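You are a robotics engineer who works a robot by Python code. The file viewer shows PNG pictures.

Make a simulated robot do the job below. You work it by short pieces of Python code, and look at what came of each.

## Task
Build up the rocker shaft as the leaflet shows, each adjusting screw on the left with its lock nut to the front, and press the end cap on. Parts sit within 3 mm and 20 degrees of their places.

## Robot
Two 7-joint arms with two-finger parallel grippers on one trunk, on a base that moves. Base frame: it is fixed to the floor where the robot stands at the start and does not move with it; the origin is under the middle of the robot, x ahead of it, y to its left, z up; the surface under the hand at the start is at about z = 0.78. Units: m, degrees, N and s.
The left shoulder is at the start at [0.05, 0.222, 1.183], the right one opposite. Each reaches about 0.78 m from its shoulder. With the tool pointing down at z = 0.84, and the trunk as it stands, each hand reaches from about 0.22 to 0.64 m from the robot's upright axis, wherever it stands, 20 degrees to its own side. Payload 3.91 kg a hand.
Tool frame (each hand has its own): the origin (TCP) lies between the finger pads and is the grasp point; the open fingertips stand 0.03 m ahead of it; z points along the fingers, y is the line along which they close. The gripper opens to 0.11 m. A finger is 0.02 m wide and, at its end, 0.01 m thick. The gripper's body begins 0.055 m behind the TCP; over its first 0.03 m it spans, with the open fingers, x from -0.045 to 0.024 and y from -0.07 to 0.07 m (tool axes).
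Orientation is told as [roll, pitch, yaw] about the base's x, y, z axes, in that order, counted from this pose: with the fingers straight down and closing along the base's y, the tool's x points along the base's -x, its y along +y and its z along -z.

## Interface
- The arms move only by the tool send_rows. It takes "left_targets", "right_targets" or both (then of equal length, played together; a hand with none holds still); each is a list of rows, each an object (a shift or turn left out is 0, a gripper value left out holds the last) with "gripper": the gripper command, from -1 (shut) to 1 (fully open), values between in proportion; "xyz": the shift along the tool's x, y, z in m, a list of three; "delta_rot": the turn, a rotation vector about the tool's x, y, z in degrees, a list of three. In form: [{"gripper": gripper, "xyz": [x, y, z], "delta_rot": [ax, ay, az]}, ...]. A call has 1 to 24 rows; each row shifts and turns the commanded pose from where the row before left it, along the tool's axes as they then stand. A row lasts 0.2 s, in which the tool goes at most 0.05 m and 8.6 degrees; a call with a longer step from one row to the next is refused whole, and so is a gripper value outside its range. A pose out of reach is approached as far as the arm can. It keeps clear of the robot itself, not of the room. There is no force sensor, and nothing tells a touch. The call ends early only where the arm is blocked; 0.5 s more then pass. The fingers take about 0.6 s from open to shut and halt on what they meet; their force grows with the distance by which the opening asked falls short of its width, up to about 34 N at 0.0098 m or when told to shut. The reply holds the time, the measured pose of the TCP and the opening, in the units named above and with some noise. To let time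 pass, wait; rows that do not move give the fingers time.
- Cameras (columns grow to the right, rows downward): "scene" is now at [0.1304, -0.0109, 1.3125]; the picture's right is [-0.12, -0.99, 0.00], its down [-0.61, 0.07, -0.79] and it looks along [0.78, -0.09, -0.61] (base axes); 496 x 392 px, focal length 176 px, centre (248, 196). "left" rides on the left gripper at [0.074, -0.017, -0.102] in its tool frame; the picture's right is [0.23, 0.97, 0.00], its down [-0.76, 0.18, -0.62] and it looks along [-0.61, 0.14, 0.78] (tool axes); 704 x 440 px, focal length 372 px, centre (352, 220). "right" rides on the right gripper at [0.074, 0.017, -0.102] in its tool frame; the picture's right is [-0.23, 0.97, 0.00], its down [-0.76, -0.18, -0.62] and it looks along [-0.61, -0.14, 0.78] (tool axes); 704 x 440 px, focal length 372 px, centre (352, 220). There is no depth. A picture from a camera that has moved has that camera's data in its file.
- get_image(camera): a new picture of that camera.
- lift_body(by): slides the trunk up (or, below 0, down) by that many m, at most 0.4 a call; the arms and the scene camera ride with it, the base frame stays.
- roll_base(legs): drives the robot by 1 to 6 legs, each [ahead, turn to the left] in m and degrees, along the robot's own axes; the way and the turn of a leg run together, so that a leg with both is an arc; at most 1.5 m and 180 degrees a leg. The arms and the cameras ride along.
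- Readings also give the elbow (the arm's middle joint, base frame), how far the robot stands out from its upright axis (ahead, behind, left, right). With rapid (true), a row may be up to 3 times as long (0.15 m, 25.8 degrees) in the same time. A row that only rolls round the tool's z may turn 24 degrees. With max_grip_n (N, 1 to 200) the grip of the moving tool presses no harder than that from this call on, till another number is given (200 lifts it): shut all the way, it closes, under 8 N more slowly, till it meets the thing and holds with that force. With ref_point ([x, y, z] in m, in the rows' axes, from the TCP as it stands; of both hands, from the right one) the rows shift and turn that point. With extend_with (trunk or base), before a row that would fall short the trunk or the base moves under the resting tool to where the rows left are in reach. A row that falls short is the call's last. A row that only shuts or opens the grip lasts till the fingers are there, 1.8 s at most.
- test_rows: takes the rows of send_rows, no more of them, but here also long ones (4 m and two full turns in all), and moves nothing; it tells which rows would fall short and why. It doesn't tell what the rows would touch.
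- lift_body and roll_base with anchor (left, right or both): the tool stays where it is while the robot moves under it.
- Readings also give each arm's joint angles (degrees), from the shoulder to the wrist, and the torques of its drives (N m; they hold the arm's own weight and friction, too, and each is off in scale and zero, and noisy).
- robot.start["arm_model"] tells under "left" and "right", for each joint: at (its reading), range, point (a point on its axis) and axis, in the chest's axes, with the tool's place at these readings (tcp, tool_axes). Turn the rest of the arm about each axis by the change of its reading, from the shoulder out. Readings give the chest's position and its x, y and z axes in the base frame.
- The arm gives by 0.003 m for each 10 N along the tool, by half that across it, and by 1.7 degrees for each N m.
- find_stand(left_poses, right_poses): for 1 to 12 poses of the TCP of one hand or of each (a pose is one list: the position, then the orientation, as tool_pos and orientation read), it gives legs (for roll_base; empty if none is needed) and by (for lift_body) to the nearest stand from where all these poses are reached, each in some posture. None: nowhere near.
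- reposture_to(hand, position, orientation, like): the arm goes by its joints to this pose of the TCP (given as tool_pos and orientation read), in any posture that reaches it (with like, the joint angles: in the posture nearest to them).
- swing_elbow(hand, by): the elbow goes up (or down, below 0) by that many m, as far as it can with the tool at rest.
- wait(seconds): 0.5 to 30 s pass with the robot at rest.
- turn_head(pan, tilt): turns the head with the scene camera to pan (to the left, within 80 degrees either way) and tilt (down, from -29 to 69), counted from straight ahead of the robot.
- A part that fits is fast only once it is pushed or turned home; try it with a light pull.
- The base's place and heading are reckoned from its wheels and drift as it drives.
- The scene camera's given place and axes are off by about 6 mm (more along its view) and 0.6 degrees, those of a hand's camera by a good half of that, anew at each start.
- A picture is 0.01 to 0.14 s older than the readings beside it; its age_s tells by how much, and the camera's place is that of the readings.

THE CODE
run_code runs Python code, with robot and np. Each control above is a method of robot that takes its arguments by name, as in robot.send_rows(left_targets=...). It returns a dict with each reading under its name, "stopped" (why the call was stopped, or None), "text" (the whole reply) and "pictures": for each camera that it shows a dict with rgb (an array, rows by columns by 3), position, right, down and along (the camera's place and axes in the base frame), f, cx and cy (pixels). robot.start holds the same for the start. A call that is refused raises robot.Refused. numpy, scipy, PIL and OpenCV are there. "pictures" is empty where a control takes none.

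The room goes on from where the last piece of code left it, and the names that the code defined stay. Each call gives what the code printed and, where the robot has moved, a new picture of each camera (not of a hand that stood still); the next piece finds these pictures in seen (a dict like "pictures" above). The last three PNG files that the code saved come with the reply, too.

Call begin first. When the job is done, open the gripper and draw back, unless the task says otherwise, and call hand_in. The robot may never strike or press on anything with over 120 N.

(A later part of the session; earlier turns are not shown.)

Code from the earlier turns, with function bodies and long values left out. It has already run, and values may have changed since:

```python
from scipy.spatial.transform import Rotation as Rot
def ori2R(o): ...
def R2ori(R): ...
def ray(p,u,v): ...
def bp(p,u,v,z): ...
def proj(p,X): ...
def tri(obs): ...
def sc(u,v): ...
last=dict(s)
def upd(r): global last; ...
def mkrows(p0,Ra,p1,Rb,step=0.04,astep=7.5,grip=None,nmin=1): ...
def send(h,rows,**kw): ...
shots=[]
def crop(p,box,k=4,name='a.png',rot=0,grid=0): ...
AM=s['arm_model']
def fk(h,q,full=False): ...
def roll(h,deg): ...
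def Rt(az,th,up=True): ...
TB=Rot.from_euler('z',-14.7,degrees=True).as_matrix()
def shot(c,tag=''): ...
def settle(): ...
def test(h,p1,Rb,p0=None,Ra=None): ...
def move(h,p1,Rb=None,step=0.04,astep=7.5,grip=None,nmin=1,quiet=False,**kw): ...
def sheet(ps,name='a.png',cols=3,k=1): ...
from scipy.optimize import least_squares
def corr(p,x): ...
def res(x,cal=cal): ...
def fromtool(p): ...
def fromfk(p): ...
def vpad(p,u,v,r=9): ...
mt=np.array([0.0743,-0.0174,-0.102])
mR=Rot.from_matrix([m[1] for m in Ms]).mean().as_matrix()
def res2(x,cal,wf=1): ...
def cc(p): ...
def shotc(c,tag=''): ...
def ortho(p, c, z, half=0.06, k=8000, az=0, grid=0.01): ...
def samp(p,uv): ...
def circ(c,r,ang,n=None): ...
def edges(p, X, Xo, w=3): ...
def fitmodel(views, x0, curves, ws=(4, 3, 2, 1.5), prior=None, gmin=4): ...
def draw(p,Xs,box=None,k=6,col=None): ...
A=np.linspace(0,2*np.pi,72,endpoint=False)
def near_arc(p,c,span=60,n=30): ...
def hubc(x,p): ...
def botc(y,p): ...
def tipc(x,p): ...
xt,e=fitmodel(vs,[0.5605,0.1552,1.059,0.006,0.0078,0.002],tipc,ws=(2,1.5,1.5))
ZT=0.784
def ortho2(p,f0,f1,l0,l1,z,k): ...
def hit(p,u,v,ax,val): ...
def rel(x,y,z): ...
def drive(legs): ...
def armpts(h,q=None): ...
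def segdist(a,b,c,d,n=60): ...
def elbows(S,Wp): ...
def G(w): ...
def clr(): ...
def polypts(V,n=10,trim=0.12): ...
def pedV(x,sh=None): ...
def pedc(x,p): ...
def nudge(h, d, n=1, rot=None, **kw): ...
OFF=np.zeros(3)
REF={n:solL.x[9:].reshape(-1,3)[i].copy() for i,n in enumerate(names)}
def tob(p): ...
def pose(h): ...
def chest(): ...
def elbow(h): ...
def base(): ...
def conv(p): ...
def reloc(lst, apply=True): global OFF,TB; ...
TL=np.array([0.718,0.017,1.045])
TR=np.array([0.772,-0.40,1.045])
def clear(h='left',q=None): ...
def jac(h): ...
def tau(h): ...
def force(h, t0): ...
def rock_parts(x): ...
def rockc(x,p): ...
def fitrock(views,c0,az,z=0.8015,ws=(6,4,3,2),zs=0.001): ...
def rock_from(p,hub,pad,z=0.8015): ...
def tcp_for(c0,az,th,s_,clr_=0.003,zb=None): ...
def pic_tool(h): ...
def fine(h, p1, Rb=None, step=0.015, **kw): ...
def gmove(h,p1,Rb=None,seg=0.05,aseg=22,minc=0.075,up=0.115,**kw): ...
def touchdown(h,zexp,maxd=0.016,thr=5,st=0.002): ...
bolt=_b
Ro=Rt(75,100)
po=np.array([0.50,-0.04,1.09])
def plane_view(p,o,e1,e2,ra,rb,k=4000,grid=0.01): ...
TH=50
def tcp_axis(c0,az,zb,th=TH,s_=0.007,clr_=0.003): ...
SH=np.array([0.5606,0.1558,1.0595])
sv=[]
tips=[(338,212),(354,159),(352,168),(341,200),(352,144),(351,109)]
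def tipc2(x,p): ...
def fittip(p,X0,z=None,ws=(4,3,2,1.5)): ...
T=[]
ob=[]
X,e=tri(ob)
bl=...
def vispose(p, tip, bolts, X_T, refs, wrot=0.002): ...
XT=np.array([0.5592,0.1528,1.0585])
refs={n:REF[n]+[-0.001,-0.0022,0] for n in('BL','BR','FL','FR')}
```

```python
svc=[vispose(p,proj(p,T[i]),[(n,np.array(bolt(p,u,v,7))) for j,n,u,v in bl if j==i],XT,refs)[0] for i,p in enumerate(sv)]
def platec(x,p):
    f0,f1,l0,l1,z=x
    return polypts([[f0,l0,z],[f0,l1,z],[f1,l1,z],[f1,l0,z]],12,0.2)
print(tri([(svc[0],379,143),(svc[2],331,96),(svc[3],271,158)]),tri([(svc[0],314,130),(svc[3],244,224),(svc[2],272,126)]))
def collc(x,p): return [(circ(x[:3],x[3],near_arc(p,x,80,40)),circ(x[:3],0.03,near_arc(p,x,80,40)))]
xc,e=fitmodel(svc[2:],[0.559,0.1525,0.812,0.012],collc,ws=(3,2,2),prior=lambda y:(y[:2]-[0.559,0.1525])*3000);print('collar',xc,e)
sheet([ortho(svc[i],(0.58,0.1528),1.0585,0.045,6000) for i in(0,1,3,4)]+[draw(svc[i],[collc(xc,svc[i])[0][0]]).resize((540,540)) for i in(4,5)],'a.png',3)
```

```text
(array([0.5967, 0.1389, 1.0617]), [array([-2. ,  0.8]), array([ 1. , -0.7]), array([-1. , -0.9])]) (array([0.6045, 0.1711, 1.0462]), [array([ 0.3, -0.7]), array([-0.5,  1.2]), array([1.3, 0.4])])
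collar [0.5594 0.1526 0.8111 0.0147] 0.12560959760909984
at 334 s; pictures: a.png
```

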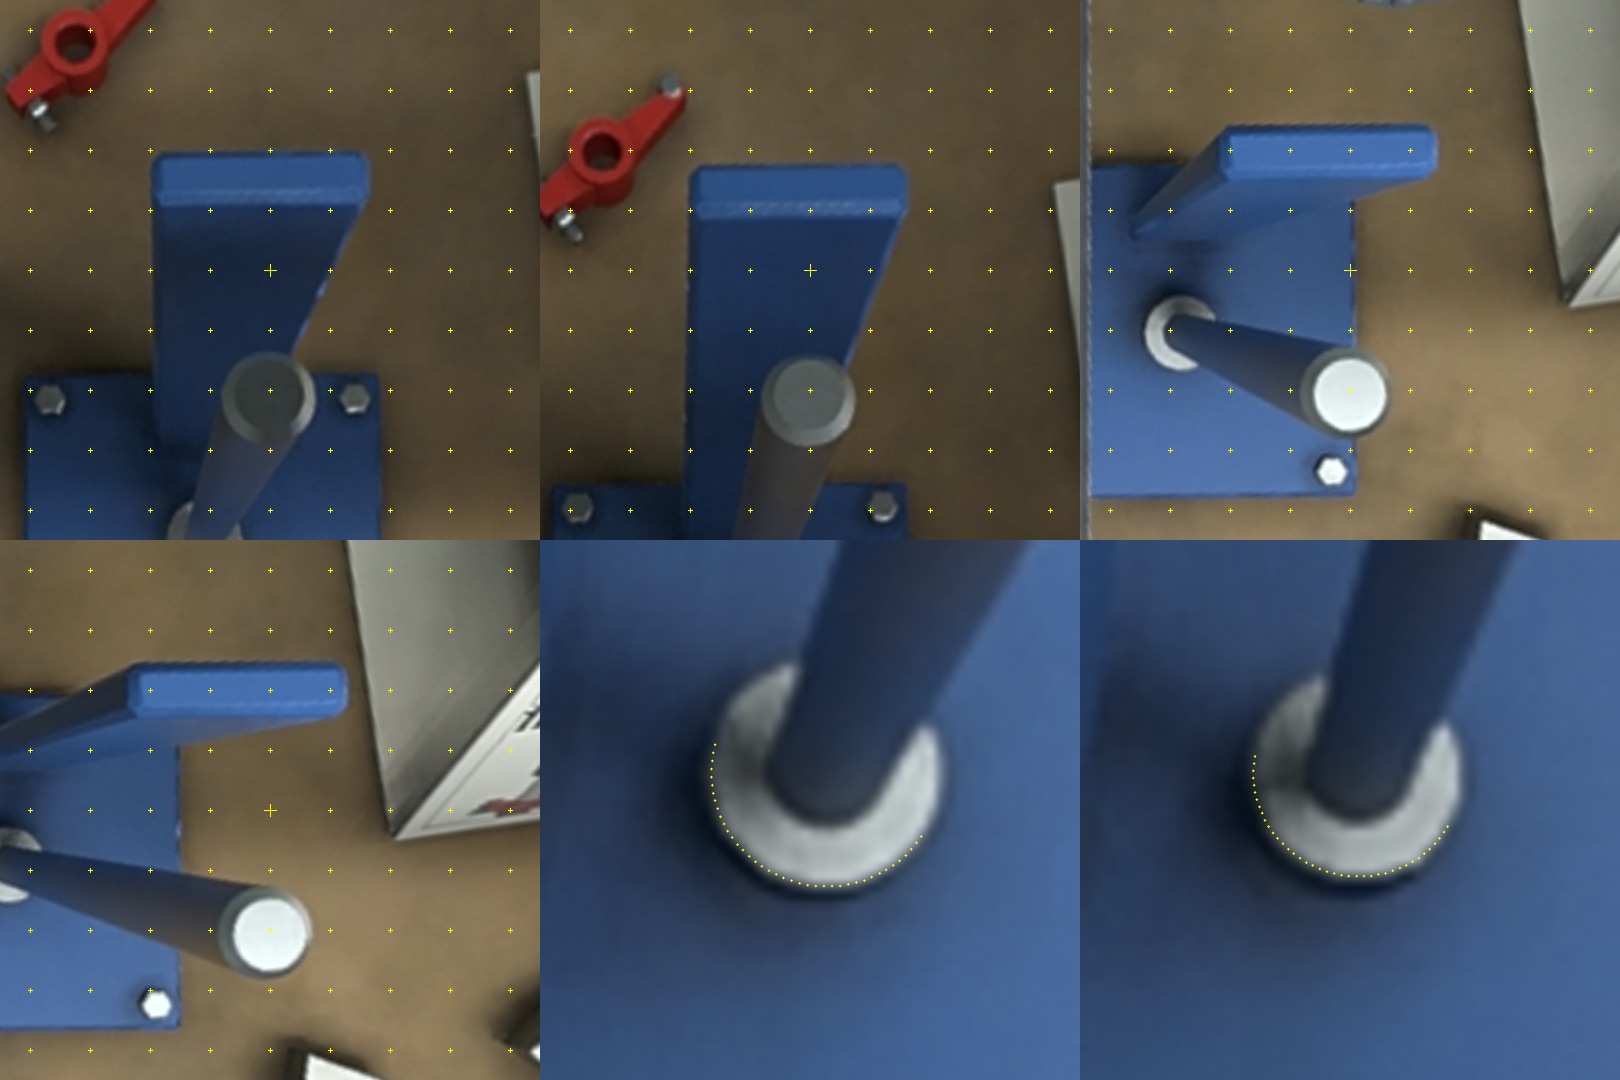

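```python
SH=np.array([0.5592,0.1528,1.0585]);ZCOL=0.811
OBST={'shaft':([0.559,0.153,0.8],[0.559,0.153,1.06]),'plateL':([0.601,0.172,0.8],[0.601,0.172,1.05]),'plateR':([0.601,0.134,0.8],[0.601,0.134,1.05]),'leaftop':(TL,TR),'leafleft':(TL,[0.568,-0.012,0.784])}
def vshot(h='left'): settle();return shotc(h)
def ptool(p):
    # tool pose that goes with a (corrected) left picture
    raw=shots[p['id']];Rc=np.array([raw['right'],raw['down'],raw['along']]).T;R=Rc@mR.T;return raw['position']-R@mt,R
def goto_rel(p,tp,R,n=1,step=0.02):
    # move so that the tool comes to (tp,R) as judged in picture p, taken at the present pose
    t0,R0_=ptool(p);return send('left',mkrows(t0,R0_,np.array(tp),R,step,7.5,None,n))
c0=np.array([0.433,0.362,0.801]);az=-10
tp,Rg=tcp_axis(c0,az,ZT)
send('left',[{'gripper':G(0.055)}])
ok=gmove('left',[0.52,0.34,1.08],Rt(-60,50),seg=0.1)
print(test('left',tp+[0,0,0.06],Rg))
ok=gmove('left',tp+[0,0,0.06],Rg,seg=0.08);p=vshot();print(proj(p,c0))
```

```text
left at [0.5185 0.3413 1.0777] err mm [-1.5  1.3 -2.3] deg [ 0.16 -0.28  0.12] open 0.0551 q [72.3, 89.0, -62.2, 111.8, -54.0, 60.5, -44.1]
   min clearance (0.334, 'fore', 'plateL') elbow [0.1757 0.5545 1.1505]
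every row is in reach
left at [0.4162 0.366  0.8744] err mm [-1.   1.2  0.5] deg [-0.43  0.18 -0.4 ] open 0.0551 q [108.8, 116.6, -147.9, 139.8, -164.1, 29.2, 47.4]
   min clearance (0.353, 'fore', 'shaft') elbow [0.038  0.5261 1.0968]
[334.8593 210.1123]
at 342 s; pictures: scene, left
```

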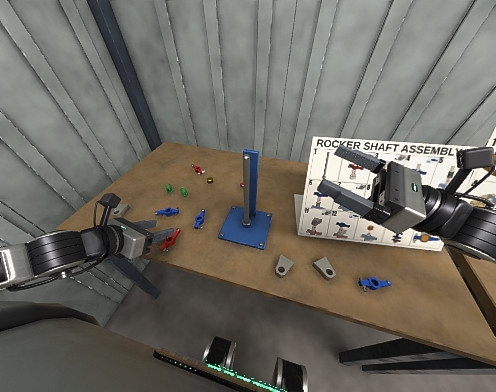

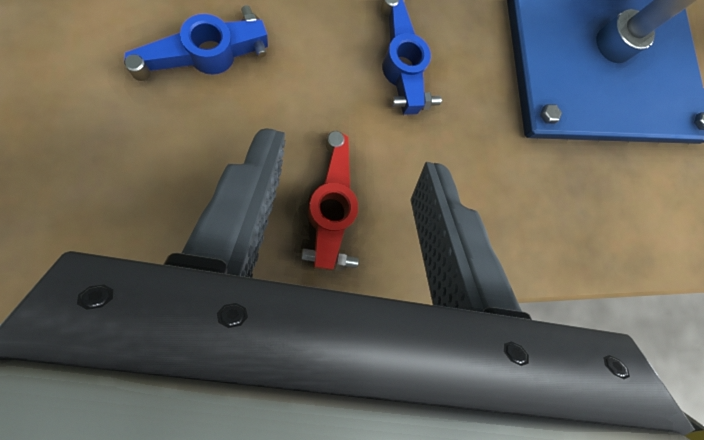

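```python
RNG=np.array(AM['left']['range'])
def ik(h,p1,R1,q0,we=0.02,it=60):
    c_,C=chest();pt=C.T@(np.array(p1)-c_);Rt_=C.T@R1;q=np.array(q0,float)
    for _ in range(it):
        p_,R_,pts,axs=fk(h,q,True)
        e=np.r_[pt-p_,0.3*Rot.from_matrix(Rt_@R_.T).as_rotvec()]
        if np.linalg.norm(e)<1e-4: return q
        J=np.array([np.r_[np.cross(a,p_-x),0.3*a] for a,x in zip(axs,pts)]).T
        dq=np.degrees(J.T@np.linalg.solve(J@J.T+1e-4*np.eye(6),e));q=np.clip(q+dq/max(1,np.abs(dq).max()/20),RNG[:,0],RNG[:,1])
    return None
def margin(q): return float(np.min(np.minimum(q-RNG[:,0],RNG[:,1]-q)))
def postures(h,p1,R1,n=60,seed=0):
    rs=np.random.RandomState(seed);out=[]
    for _ in range(n):
        q=ik(h,p1,R1,rs.uniform(RNG[:,0],RNG[:,1]))
        if q is not None: out.append((margin(q),np.round(q),np.round(armpts(h,q)[0][3],2)))
    return sorted(out,key=lambda t:-t[0])
for m in postures('left',tp,Rg,80)[:14]: print(m)
print(test('left',tp,Rg))
```

```text
(13.188232101299576, array([ 10.,  91., -71., 131., 144.,  36., 111.]), array([0.16, 0.56, 1.14]))
(13.186830752292167, array([  51.,   91., -112.,  131.,  145.,   36.,  109.]), array([0.15, 0.56, 1.14]))
(13.185405734965173, array([-33.,  93., -29., 131., 142.,  37., 113.]), array([0.17, 0.56, 1.15]))
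(13.185367662997521, array([  64.,   92., -125.,  131.,  145.,   35.,  109.]), array([0.15, 0.56, 1.14]))
(13.184561679408489, array([ -49.,   41.,   15.,  131., -149.,   32.,    9.]), array([-0.  ,  0.45,  0.99]))
(13.182532579060108, array([ -46.,   33.,   17.,  131., -143.,   37.,   -2.]), array([-0.01,  0.42,  0.97]))
(13.169549829947442, array([ -38.,   13.,   25.,  131., -135.,   52.,  -27.]), array([-0.01,  0.33,  0.91]))
(13.167532287593247, array([ 33.,  91., -94., 131., -36., -36., -70.]), array([0.16, 0.56, 1.14]))
(13.16562099261219, array([  64.,   92., -125.,  131.,  -35.,  -35.,  -71.]), array([0.15, 0.56, 1.14]))
(13.164594912571971, array([  3.,  91., -65., 131., -36., -36., -69.]), array([0.16, 0.56, 1.14]))
(13.16014522346353, array([-28.,  92., -34., 131., -37., -37., -67.]), array([0.16, 0.56, 1.15]))
(13.15439335218295, array([-36.,  10.,  26., 131.,  45., -54., 151.]), array([-0.  ,  0.32,  0.91]))
(12.96209170918236, array([-53.,  98., -12., 131., -40., -41., -60.]), array([0.19, 0.55, 1.16]))
(12.934988423470685, array([-40.,  18.,  23., 131.,  44., -48., 159.]), array([-0.01,  0.35,  0.93]))
left hand would fall short: row 1 (row 1: joint 3, 5 at its end (1 is at the shoulder); short by 0.06 m and 0.0 degrees; another posture of the arm reaches the last pose; with extend_with the robot looks for a place from which the rows are in reach)
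at 342 s; pictures: scene
```

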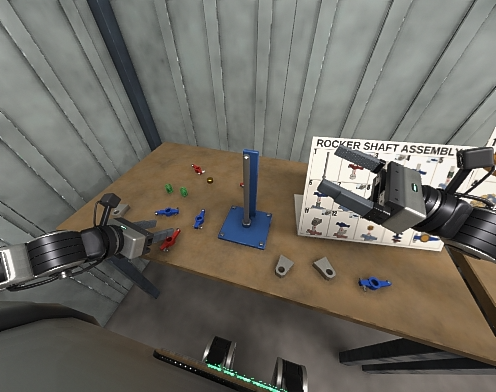

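```python
def repost(h,p1,R1,like):
    r=upd(robot.reposture_to(hand=h,position=[float(v) for v in TB@(np.array(p1)-OFF)],orientation=[float(v) for v in R2ori(TB@R1)],like=[float(v) for v in like]))
    print('repost',r['stopped'],pose(h)[0],last[h+'_joint angles'],elbow(h));return r
move('left',[0.49,0.40,0.97],Rt(-25,50))
q=ik('left',[0.49,0.40,0.97],Rt(-25,50),[-20,50,-5,125,-110,35,0]);print(q)
repost('left',[0.49,0.40,0.97],Rt(-25,50),q)
print(test('left',tp,Rg))
ok=gmove('left',tp+[0,0,0.05],Rg,seg=0.08);p=vshot();print(proj(p,c0))
```

```text
left at [0.4917 0.3968 0.9701] err mm [ 1.7 -3.2  0.1] deg [0.43 0.02 0.6 ] open 0.0551 q [87.4, 104.8, -101.9, 128.1, -96.6, 28.6, -2.9]
[-42.6268  63.8921  41.7202 127.5094 -99.6786  48.8529 -10.079 ]
repost None [0.4898 0.3998 0.9697] [-40.2, 62.2, 40.8, 127.8, -100.3, 51.0, -10.7] [0.0799 0.5247 1.0455]
every row is in reach
left at [0.4195 0.3635 0.8652] err mm [ 2.2 -1.3  1.3] deg [0.1  0.19 0.02] open 0.0551 q [-47.5, 36.2, 23.6, 138.2, -140.6, 43.7, 2.7]
   min clearance (0.368, 'fore', 'shaft') elbow [-0.0107  0.437   0.9823]
[335.8742 211.9674]
at 350 s; pictures: scene, left
```

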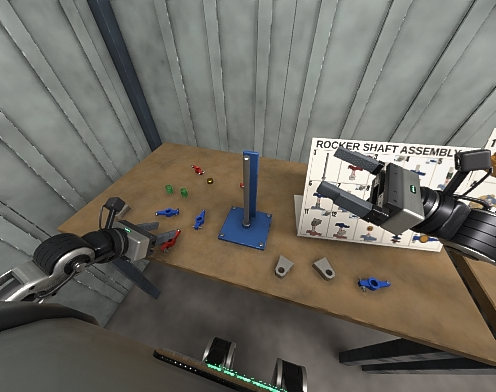

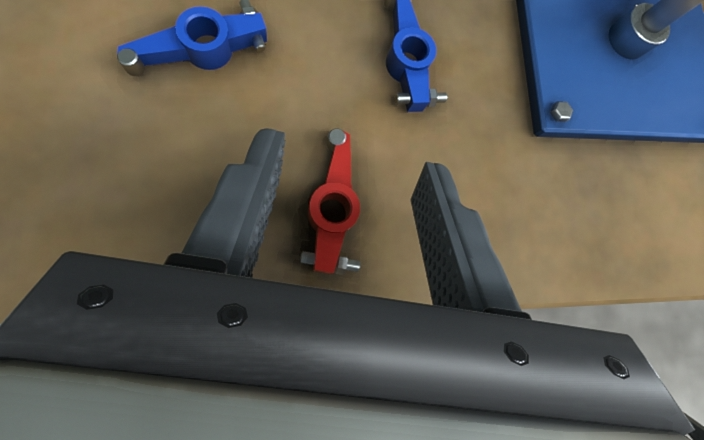

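```python
RH=0.0135
h,az=rock_from(p,(335,207),(337,137));xr,e=fitrock([p],h,az,z=0.801);print(xr,e,fitrock([p],xr,xr[3]*1000,z=0.801,zs=1,ws=(2,1.5)))
tp,Rg=tcp_axis(xr,xr[3]*1000,ZT)
goto_rel(p,tp+[0,0,0.012],Rg);p=vshot()
xr,e=fitrock([p],xr,xr[3]*1000,z=0.801);print(xr,e,fitrock([p],xr,xr[3]*1000,z=0.801,zs=1,ws=(2,1.5)))
tp,Rg=tcp_axis(xr,xr[3]*1000,ZT);print('off',(ptool(p)[0]-tp)*1000)
goto_rel(p,tp,Rg,n=2);p=vshot()
xr,e=fitrock([p],xr,xr[3]*1000,z=0.801);xf,e2=fitrock([p],xr,xr[3]*1000,z=0.801,zs=1,ws=(2,1.5));print(xr,e,xf,e2)
tp,Rg=tcp_axis(xr,xr[3]*1000,ZT);print('off',(ptool(p)[0]-tp)*1000)
draw(p,[c_[0] for c_ in rockc(xf,p)],(270,70,440,270),5).save('a.png')
```

```text
[ 0.4363  0.3619  0.7981 -0.0102] 0.1904001320566778 (array([ 0.4357,  0.3616,  0.7999, -0.0097]), 0.19181628851602903)
[ 0.4358  0.3604  0.7995 -0.0101] 0.17915072723977174 (array([ 0.4358,  0.3604,  0.7995, -0.0101]), 0.11507681039271934)
off [ 0.5865  0.2017 12.109 ]
[ 0.4361  0.3614  0.8019 -0.0096] 0.2727017130431132 [ 0.436   0.3615  0.8017 -0.0095] 0.1898501998593295
off [0.1656 0.5209 0.8773]
at 353 s; pictures: scene, left, a.png
```

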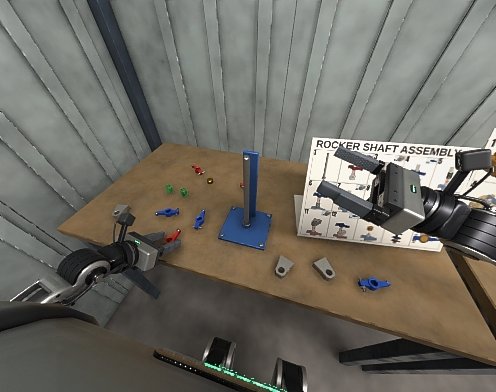

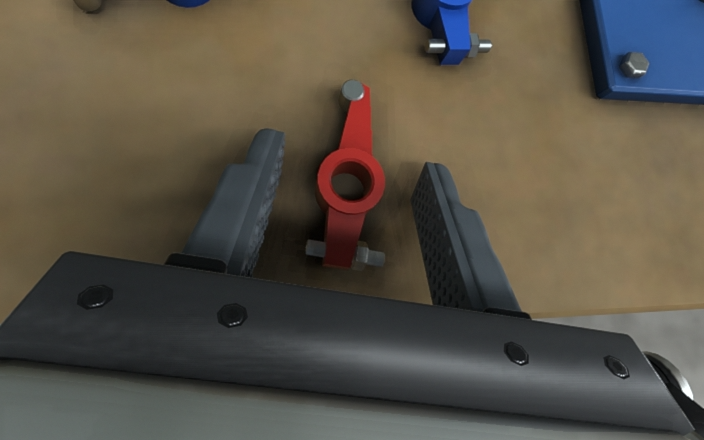

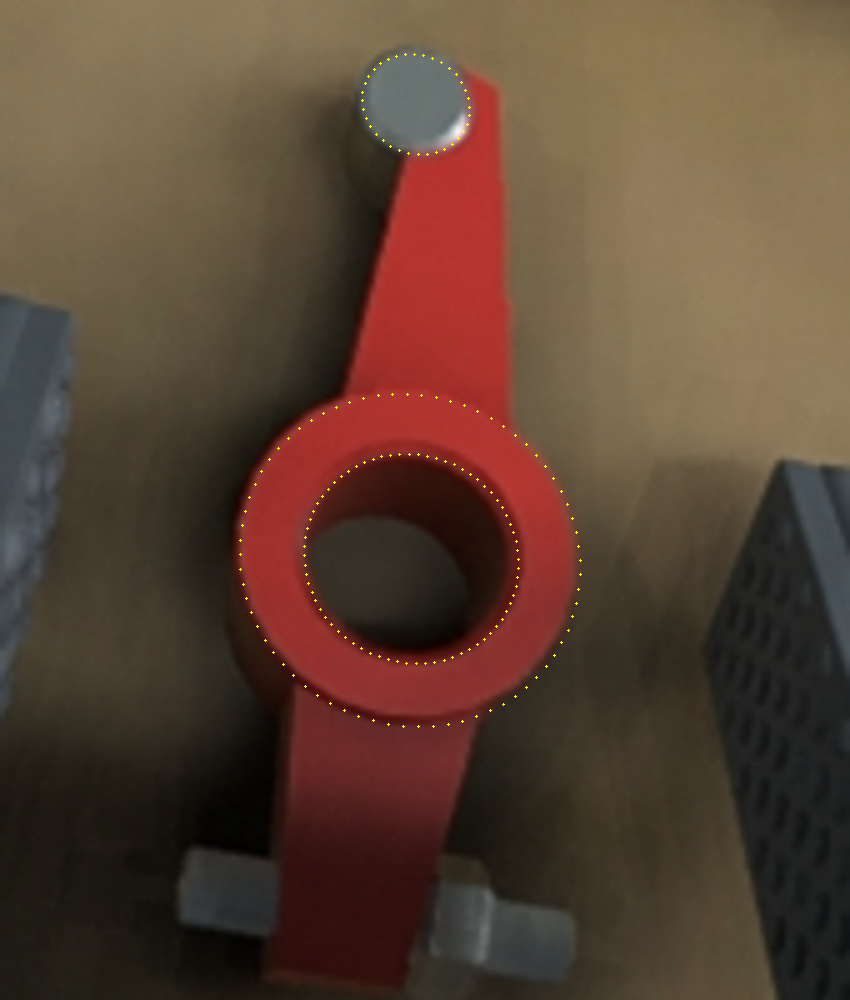

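```python
def far_arc(p,c,span=60,n=30): return near_arc(p,c,span,n)+np.pi
def hub_only(x,p):
    a=near_arc(p,x,180,72)
    return [(circ(x[:3],RH,A),circ(x[:3],0.02,A))]
send('left',[{'gripper':G(0.034)}])
send('left',[{'gripper':-1}],max_grip_n=15);pg=vshot();print(last['left_opening'])
nudge('left',[0,0,0.02],3);ph=vshot();print(last['left_opening'])
def rshape(x,p):
    c0=np.array(x[:3]);fa=far_arc(p,c0,55);na=near_arc(p,c0,80,40);cb=c0-[0,0,x[4]];v=c0+[x[5],x[6],-0.0035]
    return [(circ(c0,RH,A),circ(c0,0.02,A)),(circ(c0-[0,0,0.0008],x[3],fa),circ(c0,0.02,fa)),(circ(cb,x[3],fa),circ(cb,0.02,fa)),(circ(v,x[7],A[::2]),circ(v,0.02,A[::2]))]
for q in(p,pg,ph):
    t,R=ptool(q);t_,R_=ptool(p);c_=t+R@R_.T@(xf[:3]-t_)
    y,e=fitmodel([q],[*c_,0.0084,0.017,0.0408,-0.0025,0.0046],rshape,ws=(3,2,1.5));print(y,e,'in tool',R.T@(y[:3]-t)*1000)
draw(ph,[c_[0] for c_ in rshape(y,ph)],(270,70,440,270),5).save('a.png')
```

```text
0.0264
0.0264
[ 0.4371  0.3614  0.8001  0.0081  0.0165  0.0407 -0.0025  0.0048] 0.06746225112224803 in tool [-0.4702  0.2008 22.4376]
[ 0.4373  0.3617  0.8     0.0081  0.0165  0.0407 -0.0025  0.0048] 0.07282216797491833 in tool [-0.5645 -0.1717 22.584 ]
[ 0.4363  0.3605  0.818   0.0082  0.0166  0.0409 -0.0026  0.0047] 0.08641219461030909 in tool [-0.8732 -0.1374 22.9819]
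at 357 s; pictures: scene, left, a.png
```

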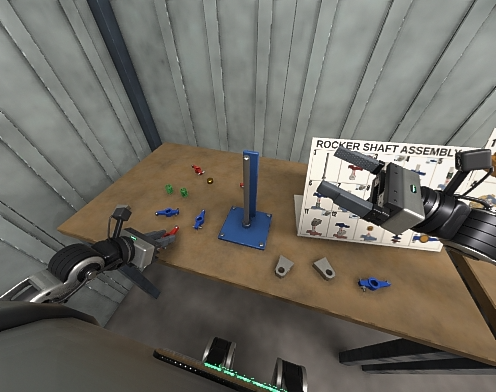

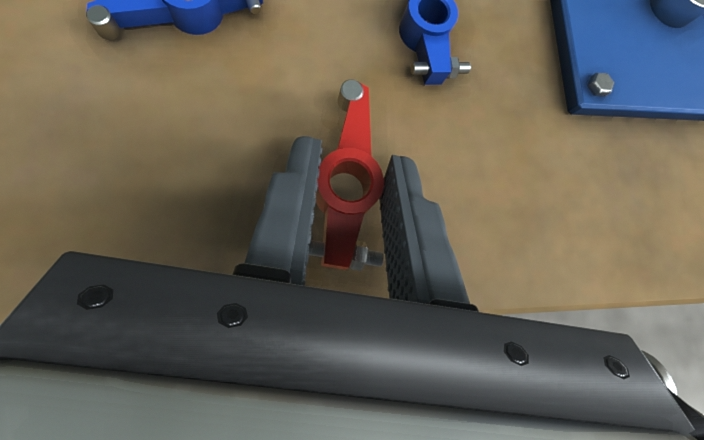

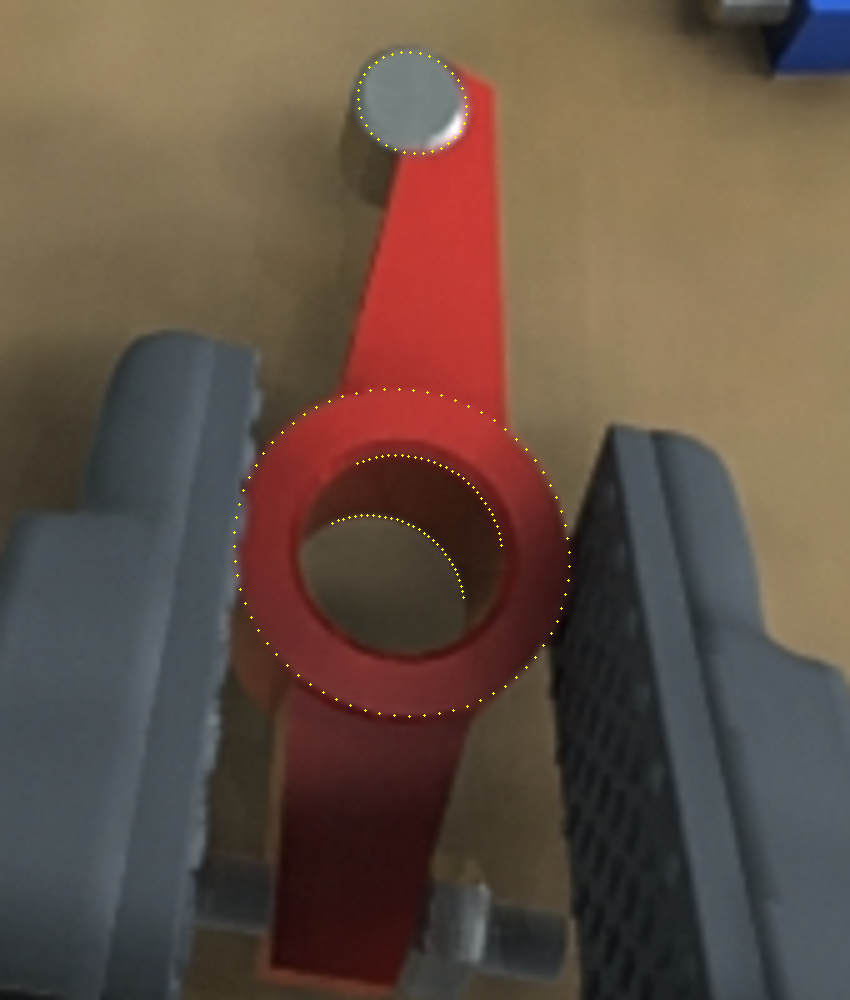

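```python
HR=0.0174;PADV=0.0409
def rockc(x,p):
    c0,e1,e2,ez=rock_parts(x);b=np.radians(6.3);v=c0+PADV*(np.cos(b)*e1+np.sin(b)*e2)-0.0035*ez
    fa=far_arc(p,c0,55)
    return [(circ(c0,RH,A),circ(c0,0.02,A)),(circ(c0-[0,0,0.0008],0.00815,fa),circ(c0,0.02,fa)),(circ(v,0.0048,A[::2]),circ(v,0.02,A[::2]))]
def Rz(a): return Rot.from_euler('z',a,degrees=True).as_matrix()
def set_hold(p,x,H,kind):
    # part frame (origin: centre of the bore at the top face) in the tool frame
    t,R=ptool(p);return dict(t=R.T@(np.array(x[:3])-t),R=R.T@Rz(x[3]*1000),H=H,kind=kind)
def tool_for(hold,c_top,az):
    R=Rz(az)@hold['R'].T;return np.array(c_top)-R@hold['t'],R
def part_at(hold,t,R): return t+R@hold['t'],R@hold['R']
xg,e=fitrock([pg],xf,xf[3]*1000,z=0.8,zs=1,ws=(3,2,1.5));print(xg,e)
hold=set_hold(pg,xg,HR,'rock');print(hold)
AZR=-89.8
def above(gap,az=AZR,d=(0,0)): return tool_for(hold,[SH[0]+d[0],SH[1]+d[1],SH[2]+gap+hold['H']],az)
ok=gmove('left',[0.47,0.38,0.97],Rt(-25,50),seg=0.1)
tp,R=above(0.03);print(test('left',tp+[0,0.1,0],R))
ok=ok and gmove('left',tp+[0,0.1,0],R,seg=0.1)
ok=ok and gmove('left',tp,R,seg=0.1)
tp,R=above(0.008);p=vshot();goto_rel(p,tp,R,2);p=vshot();pr=shotc('right')
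print(test('left',*above(-0.25)))
sheet([crop(p,(280,110,420,250),5,None),crop(pr,(310,60,450,200),5,None)],'a.png',2)
```

```text
[ 0.4374  0.3617  0.7997 -0.0098] 0.1015420443813652
{'t': array([-0.0008, -0.0001,  0.0229]), 'R': array([[ 0.6392, -0.0063,  0.769 ],
       [-0.0063, -1.    , -0.0031],
       [ 0.769 , -0.0029, -0.6392]]), 'H': 0.0174, 'kind': 'rock'}
left at [0.4704 0.3802 0.9723] err mm [0.4 0.2 2.3] deg [0.1  0.06 0.12] open 0.0264 q [-44.8, 60.0, 43.3, 134.0, -104.2, 50.6, -6.3]
   min clearance (0.364, 'fore', 'shaft') elbow [0.0627 0.5193 1.0506]
every row is in reach
left at [0.5597 0.27   1.1226] err mm [0.6 0.1 1.5] deg [-0.53  0.05 -0.25] open 0.0264 q [-48.0, 121.8, 47.5, 89.7, -19.3, 70.7, -80.0]
   min clearance (0.315, 'fore', 'plateL') elbow [0.2881 0.5079 1.2584]
left at [0.5605 0.1693 1.1205] err mm [ 1.5 -0.6 -0.6] deg [-0.03  0.05  0.15] open 0.0264 q [-49.3, 132.2, 49.8, 97.2, -16.3, 55.8, -73.3]
   min clearance (0.244, 'fore', 'plateL') elbow [0.321  0.4705 1.2825]
left hand would fall short: row 3 (row 3: joint 1, 2 at its end (1 is at the shoulder); short by 0.066 m and 0.0 degrees; another posture of the arm reaches the last pose; with extend_with the robot looks for a place from which the rows are in reach)
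at 365 s; pictures: scene, left, a.png
```

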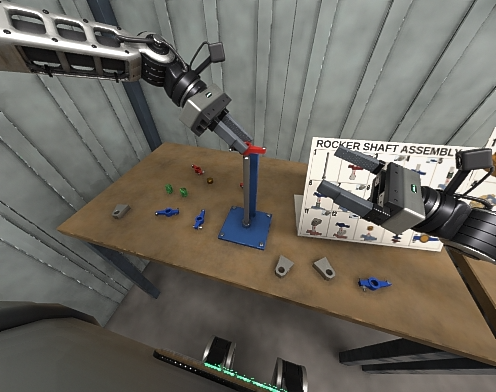

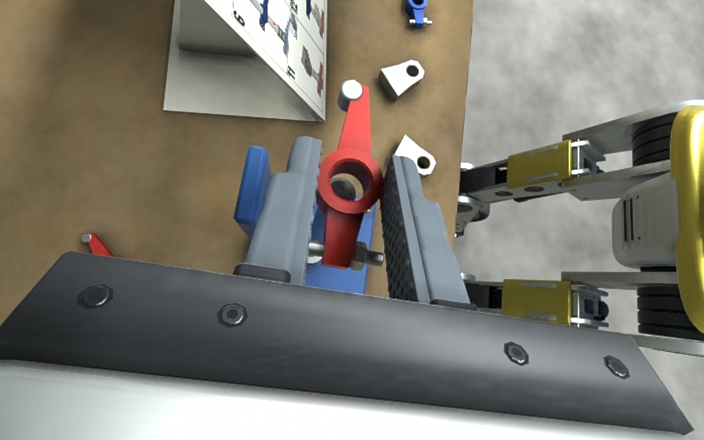

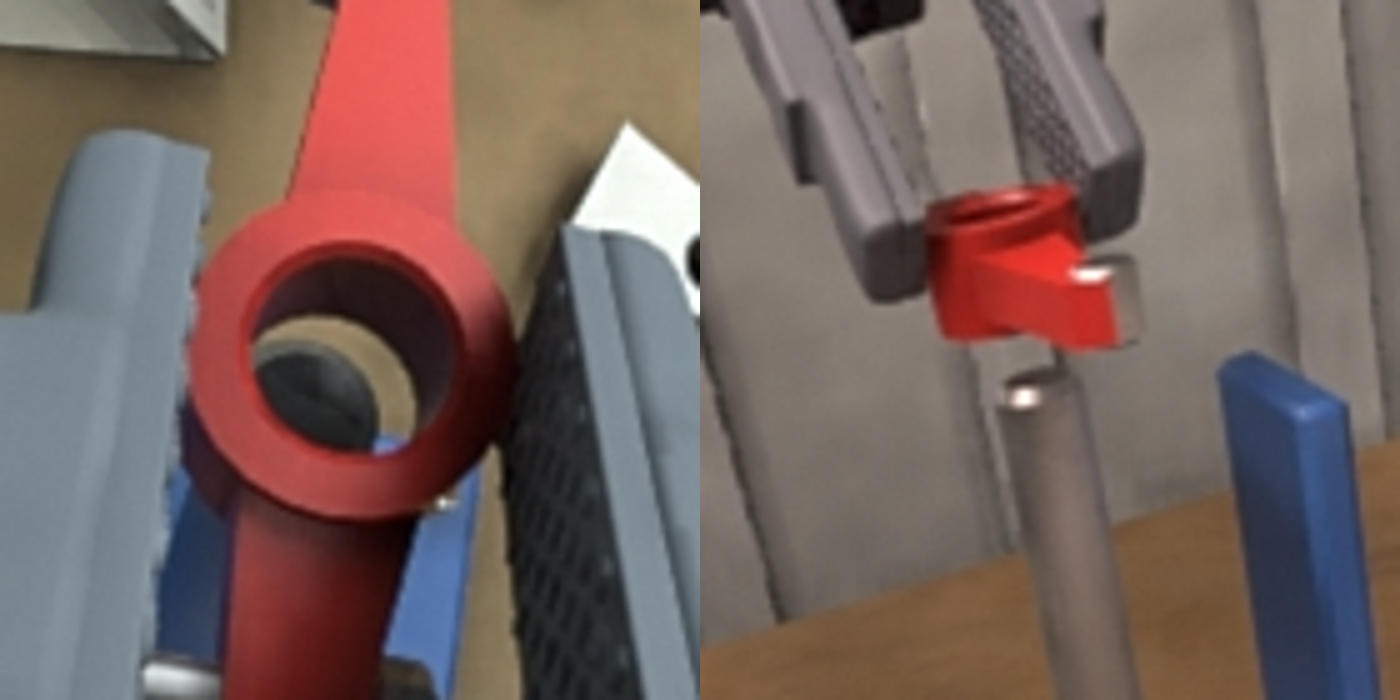

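```python
tp,R=above(0.04);gmove('left',tp,R);gmove('left',tp+[0,0.12,0.0],R,seg=0.12)
QSIDE=[70,52,-55,92,-55,80,-55]
q=ik('left',tp+[0,0.12,0],R,QSIDE);print(q,last['left_joint angles'])
repost('left',tp+[0,0.12,0],R,q)
p=vshot();print(last['left_opening'])
ok=gmove('left',tp,R,seg=0.06)
tp,R=above(0.006);p=vshot();goto_rel(p,tp,R,2);p=vshot();pr=shotc('right')
print(test('left',*above(-0.25)),last['left_joint angles'])
def tip_thru(x,p):
    a=far_arc(p,x,65,40);c2=[x[0],x[1],x[2]-0.0018]
    return [(circ(c2,0.0079,a),circ(c2,0.02,a))]
def held_now(p):
    t,R=ptool(p);c_,Rp_=part_at(hold,t,R);return c_,Rp_
xt,e=fitmodel([p],SH,tip_thru,ws=(4,3,2,1.5),prior=lambda y:np.array([(y[2]-SH[2])*1e5]),gmin=2)
c_,Rp_=held_now(p);print('tip',xt,e,'part',c_,'axis',Rp_[:,2],'offset mm',(c_-xt)*1000)
xh,e=fitrock([p],c_,AZR,z=c_[2],zs=1,ws=(3,2,1.5));print(xh,e)
sheet([draw(p,[tip_thru(xt,p)[0][0]]+[k[0] for k in rockc(xh,p)],(280,110,420,250),5),crop(pr,(310,60,450,200),5,None)],'a.png',2)
```

```text
left at [0.5582 0.169  1.1313] err mm [-0.8 -0.9  0.2] deg [ 0.07  0.11 -0.02] open 0.0264 q [-48.5, 132.1, 51.0, 96.9, -16.9, 57.2, -71.5]
   min clearance (0.253, 'fore', 'shaft') elbow [0.3177 0.4693 1.2846]
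left at [0.5604 0.2866 1.1299] err mm [ 1.3 -3.2 -1.2] deg [-0.03  0.11 -0.02] open 0.0264 q [-46.8, 121.2, 47.1, 87.0, -19.6, 74.2, -80.4]
   min clearance (0.293, 'fore', 'plateL') elbow [0.2802 0.5034 1.2585]
[ 76.165   60.4069 -51.4393  87.1054 -53.1197  91.6715 -57.349 ] [-46.8, 121.2, 47.1, 87.0, -19.6, 74.2, -80.4]
Traceback (most recent call last):
  File "code71", line 5, in <module>
    repost('left',tp+[0,0.12,0],R,q)
    ~~~~~~^^^^^^^^^^^^^^^^^^^^^^^^^^
  File "code67", line 3, in repost
    r=upd(robot.reposture_to(hand=h,position=[float(v) for v in TB@(np.array(p1)-OFF)],orientation=[float(v) for v in R2ori(TB@R1)],like=[float(v) for v in like]))
          ~~~~~~~~~~~~~~~~~~^^^^^^^^^^^^^^^^^^^^^^^^^^^^^^^^^^^^^^^^^^^^^^^^^^^^^^^^^^^^^^^^^^^^^^^^^^^^^^^^^^^^^^^^^^^^^^^^^^^^^^^^^^^^^^^^^^^^^^^^^^^^^^^^^^^^^^
Refused: it found no way there; nothing moved
at 368 s; pictures: scene, left
```

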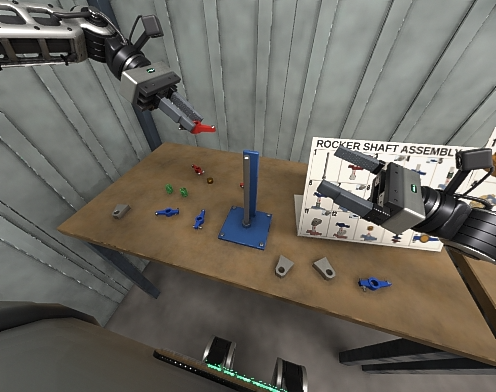

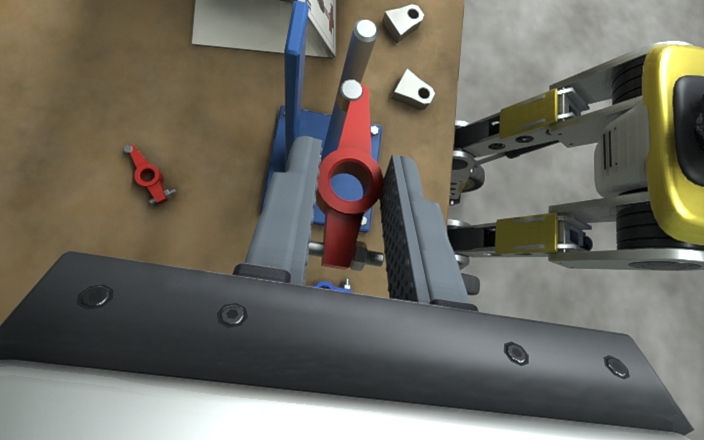

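```python
PV=np.array([0.5185,0.341,1.078]);RV=Rt(-60,50);QV=[72.3,87,-62.2,111.8,-54,60.5,-44.1]
gmove('left',PV,RV,seg=0.1)
try: repost('left',PV,RV,ik('left',PV,RV,QV))
except robot.Refused as e: print(e)
p=vshot();print(last['left_opening'])
```

```text
left at [0.5188 0.3396 1.078 ] err mm [ 0.3 -1.4 -0. ] deg [-0.28  0.28 -0.22] open 0.0264 q [-25.9, 91.7, 33.8, 111.8, -51.5, 58.7, -46.1]
   min clearance (0.349, 'fore', 'plateL') elbow [0.1756 0.5523 1.1681]
repost None [0.5184 0.3408 1.0802] [-29.2, 91.4, 37.5, 112.0, -52.0, 58.8, -46.0] [0.1732 0.5556 1.1636]
0.0264
at 374 s; pictures: scene, left
```

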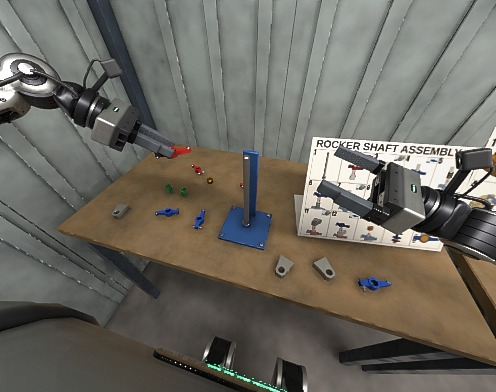

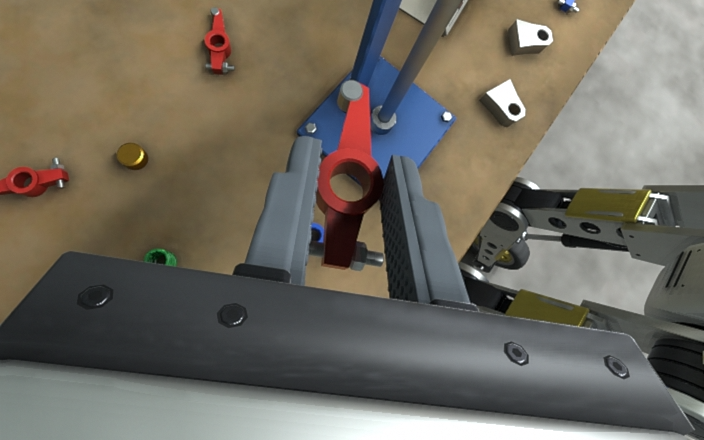

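```python
r=upd(robot.swing_elbow(hand='left',by=-0.10));print(elbow('left'),last['left_joint angles'])
tp,R=above(0.035)
for i in(0.5,1.0):
    gmove('left',PV+(tp+[0,0.1,0]-PV)*i,Rt(-60-30*i,50),seg=0.1)
print(test('left',*above(-0.25)))
```

```text
[0.1711 0.5548 1.1639] [-29.3, 91.3, 37.4, 112.0, -52.1, 58.8, -46.1]
left at [0.5421 0.3058 1.1026] err mm [3.3 0.4 0.5] deg [0.29 0.08 0.14] open 0.0264 q [-37.3, 109.1, 39.6, 101.6, -31.1, 60.9, -65.5]
   min clearance (0.339, 'fore', 'plateL') elbow [0.2256 0.5351 1.2317]
left at [0.5563 0.269  1.1255] err mm [-2.8 -0.9 -0.6] deg [-0.4  -0.    0.24] open 0.0264 q [-46.3, 121.7, 46.6, 90.7, -19.5, 70.1, -78.7]
   min clearance (0.316, 'fore', 'plateL') elbow [0.2828 0.5049 1.2625]
left hand would fall short: row 4 (row 4: joint 1, 2 at its end (1 is at the shoulder); short by 0.06 m and 0.0 degrees; another posture of the arm reaches the last pose; with extend_with the robot looks for a place from which the rows are in reach)
at 376 s; pictures: scene, left
```

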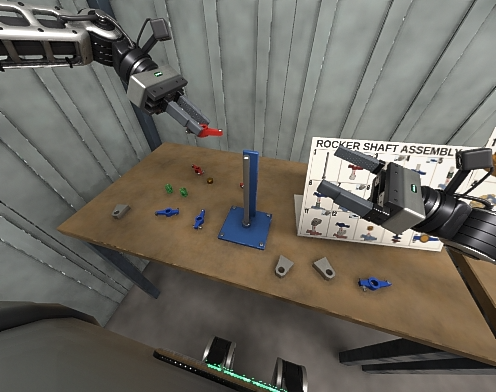

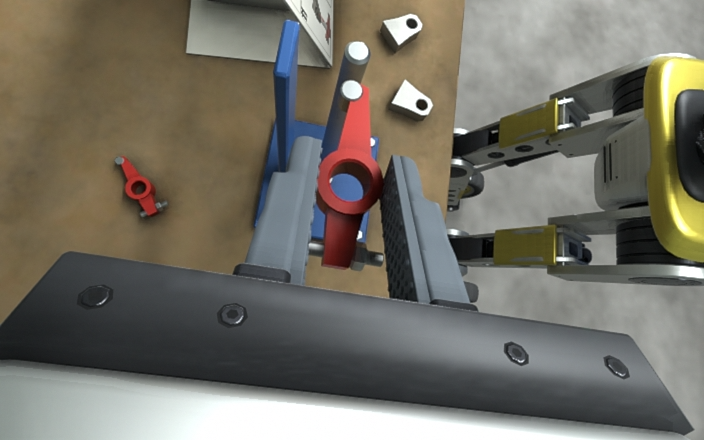

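```python
gmove('left',PV,RV,seg=0.1)
gmove('left',[0.50,0.40,0.93],Rt(-50,50),seg=0.1)
r=upd(robot.swing_elbow(hand='left',by=-0.06));print(elbow('left'),last['left_joint angles'])
gmove('left',[0.60,0.33,0.92],Rt(-85,50),seg=0.06)
tp,R=above(0.035)
gmove('left',tp+[0,0.1,0],R,seg=0.06)
print(test('left',*above(-0.25)))
```

```text
left at [0.5174 0.3401 1.0764] err mm [-1.1 -0.9 -1.6] deg [-0.02 -0.16  0.09] open 0.0264 q [-24.1, 91.1, 32.1, 112.4, -52.5, 58.4, -45.7]
   min clearance (0.34, 'fore', 'plateL') elbow [0.1727 0.5543 1.1614]
left at [0.4989 0.3977 0.928 ] err mm [-1.1 -2.3 -2. ] deg [-0.01  0.16  0.09] open 0.0264 q [-33.7, 72.4, 25.3, 110.0, -68.2, 50.6, -54.7]
   min clearance (0.369, 'fore', 'shaft') elbow [0.1195 0.5422 1.0752]
[0.1192 0.5186 1.0198] [-21.2, 61.5, 22.6, 109.9, -78.8, 62.6, -50.4]
left at [0.5995 0.3308 0.922 ] err mm [-0.5  0.8  2. ] deg [ 0.22 -0.24 -0.05] open 0.0264 q [40.0, 46.4, -24.3, 72.7, -79.1, 91.5, -77.6]
   min clearance (0.304, 'fore', 'plateL') elbow [0.2995 0.4692 1.0021]
left at [0.5581 0.2724 1.1279] err mm [-1.   2.5  1.8] deg [-0.13  0.18  0.4 ] open 0.0264 q [60.9, 49.0, -25.2, 90.0, -66.9, 101.4, -47.8]
   min clearance (0.293, 'fore', 'plateL') elbow [0.3344 0.4797 1.074 ]
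every row is in reach
at 387 s; pictures: scene, left
```

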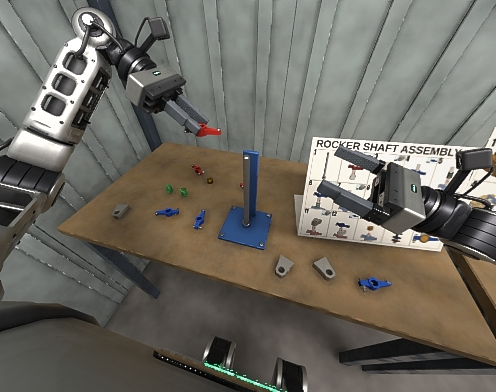

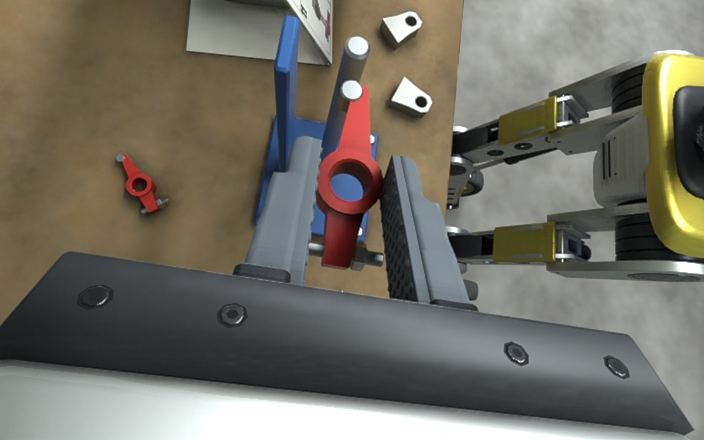

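```python
r=upd(robot.swing_elbow(hand='left',by=0.05))
ok=gmove('left',tp,R,seg=0.06)
tp,R=above(0.006);p=vshot();goto_rel(p,tp,R,2);p=vshot();pr=shotc('right')
print(test('left',*above(-0.25)),last['left_joint angles'])
def tip_thru(x,p):
    a=far_arc(p,x,60,40);c2=[x[0],x[1],x[2]-0.0018]
    return [(circ(c2,0.0079,a),circ(c2,0.02,a))]
def held_now(p):
    t,R=ptool(p);c_,Rp_=part_at(hold,t,R);return c_,Rp_
xt,e=fitmodel([p],SH,tip_thru,ws=(3,2,1.5),prior=lambda y:np.array([(y[2]-SH[2])*1e5]),gmin=2)
c_,Rp_=held_now(p);print('tip',xt,e,'part',c_,'axis',Rp_[:,2],'offset mm',(c_-xt)*1000)
xh,e=fitrock([p],c_,AZR,z=c_[2],zs=1,ws=(3,2,1.5));print(xh,e)
sheet([draw(p,[tip_thru(xt,p)[0][0]]+[k[0] for k in rockc(xh,p)],(300,130,400,230),7),crop(pr,(330,80,430,180),7,None)],'a.png',2)
```

```text
left at [0.5608 0.1694 1.1255] err mm [ 1.7 -0.5 -0.6] deg [ 0.16 -0.27 -0.16] open 0.0264 q [76.6, 49.0, -53.8, 97.1, -61.3, 79.8, -42.5]
   min clearance (0.248, 'fore', 'plateL') elbow [0.3564 0.4758 1.1211]
every row is in reach [72.7, 50.0, -54.5, 98.2, -62.4, 77.3, -44.9]
tip [0.56   0.1531 1.0585] 0.09238166123894274 part [0.5613 0.1525 1.0811] axis [0.002  0.0003 1.    ] offset mm [ 1.2979 -0.6581 22.5598]
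[ 0.5614  0.1527  1.0808 -0.0893] 0.09081762464159449
at 392 s; pictures: scene, left, a.png
```

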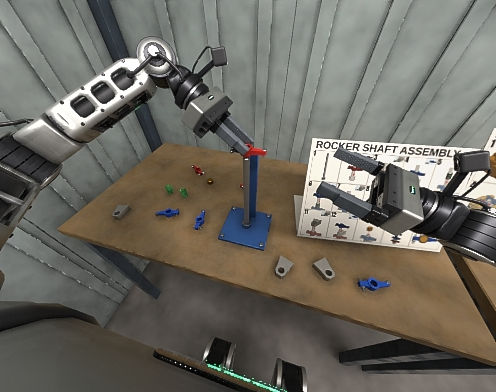

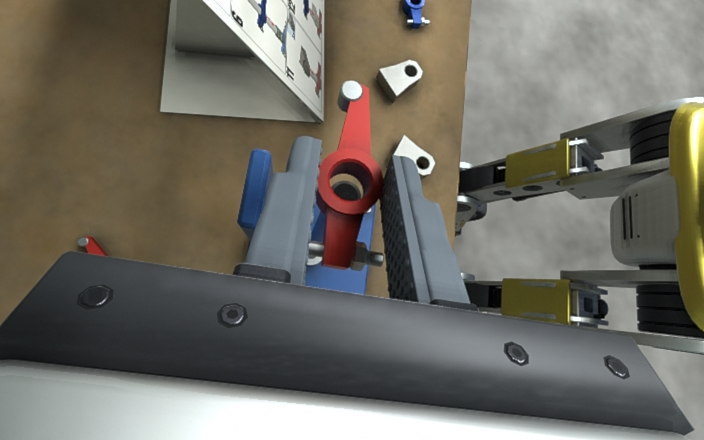

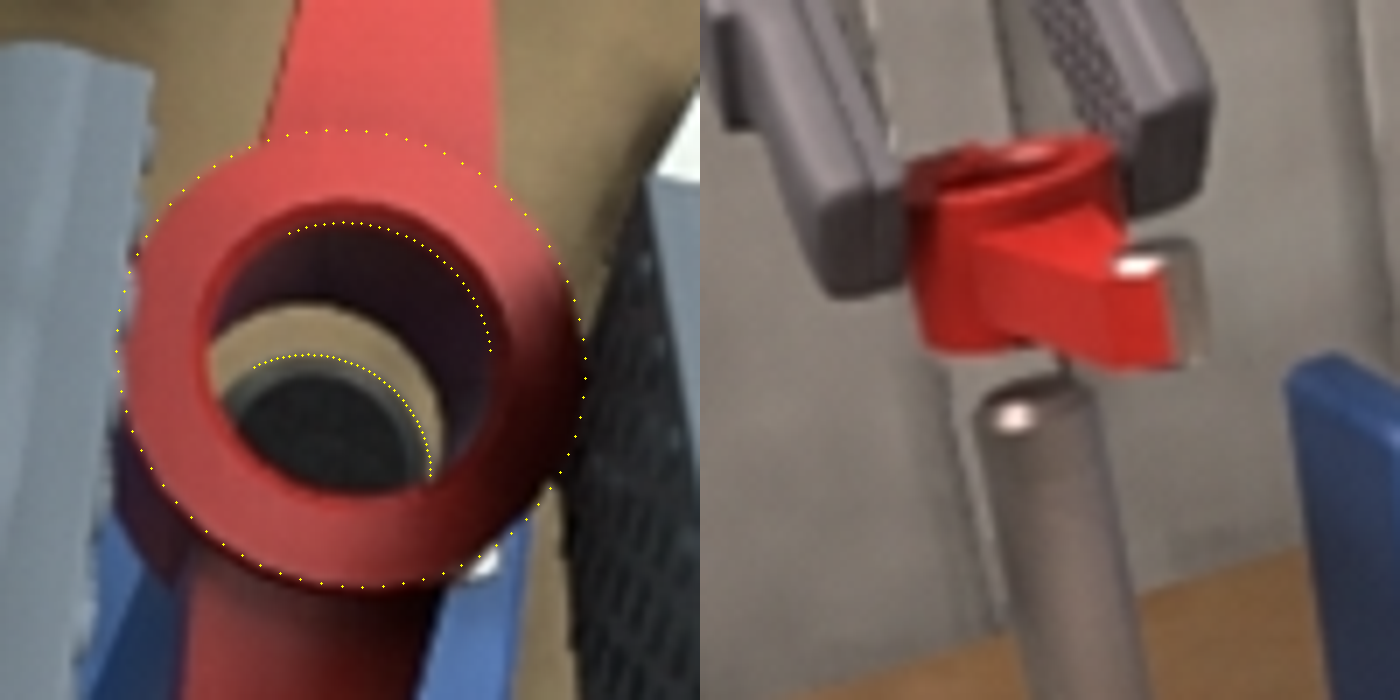

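```python
def measure(p,X0=None):
    c_,Rp_=held_now(p);X0=np.array([c_[0],c_[1],SH[2]]) if X0 is None else X0
    xt,e=fitmodel([p],X0,tip_thru,ws=(3,2,1.5),prior=lambda y:np.array([(y[2]-SH[2])*1e5]),gmin=2)
    return c_,Rp_,xt,e
def align(gap=0.003,tol=0.0005,n=5,az=None):
    az=AZR if az is None else az
    for i in range(n):
        p=vshot();c_,Rp_,xt,e=measure(p);d=xt-c_;d[2]+=hold['H']+gap
        rv=np.degrees(Rot.from_matrix(Rz(az)@Rp_.T).as_rotvec())
        print('align d mm',np.round(d*1000,2),'rot',np.round(rv,2),'e %.2f'%e)
        if np.linalg.norm(d[:2])<tol and abs(d[2])<0.0018 and np.abs(rv).max()<0.5: return p,xt
        if np.linalg.norm(d[:2])>0.005: print('too far');return p,None
        if np.abs(rv).max()<0.35: rv*=0
        t,R=ptool(p);R2=Rot.from_rotvec(np.radians(rv)).as_matrix()@R
        goto_rel(p,c_+d*[1,1,0.7]-R2@hold['t'],R2)
    return vshot(),xt
def zpart():
    t,R=pic_tool('left');t2,R2=pose('left');c1,Rp_=part_at(hold,t,R);c2,_=part_at(hold,t2,R2);return (c1+c2)/2,Rp_
def down(steps,maxlag=0.0045,lat=None):
    c0_,_=zpart();t0=tau('left');cmd=0
    for st in steps:
        nudge('left',[0,0,-st],max(1,int(round(st/0.004))));cmd+=st;c_,Rp_=zpart();lag=cmd-(c0_[2]-c_[2])
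        print('  bottom %.4f lag %.1f'%(c_[2]-hold['H'],lag*1000),'xy',np.round((c_-SH)[:2]*1000,1),'tilt',np.round(np.degrees(Rp_[:2,2]),1),'F',np.round(force('left',t0),1),last['left_opening'])
        if lag>maxlag: return False
    return True
p,xt=align();print(xt)
pr=shotc('right')
sheet([draw(p,[tip_thru(xt,p)[0][0]],(300,130,400,230),7),crop(pr,(330,80,430,180),7,None)],'a.png',2)
```

```text
align d mm [-1.31  0.7  -2.36] rot [ 0.03 -0.11  0.13] e 0.09
align d mm [-0.29 -0.31 -1.02] rot [-0.05 -0.2   0.26] e 0.05
[0.5593 0.1523 1.0585]
at 393 s; pictures: scene, a.png
```

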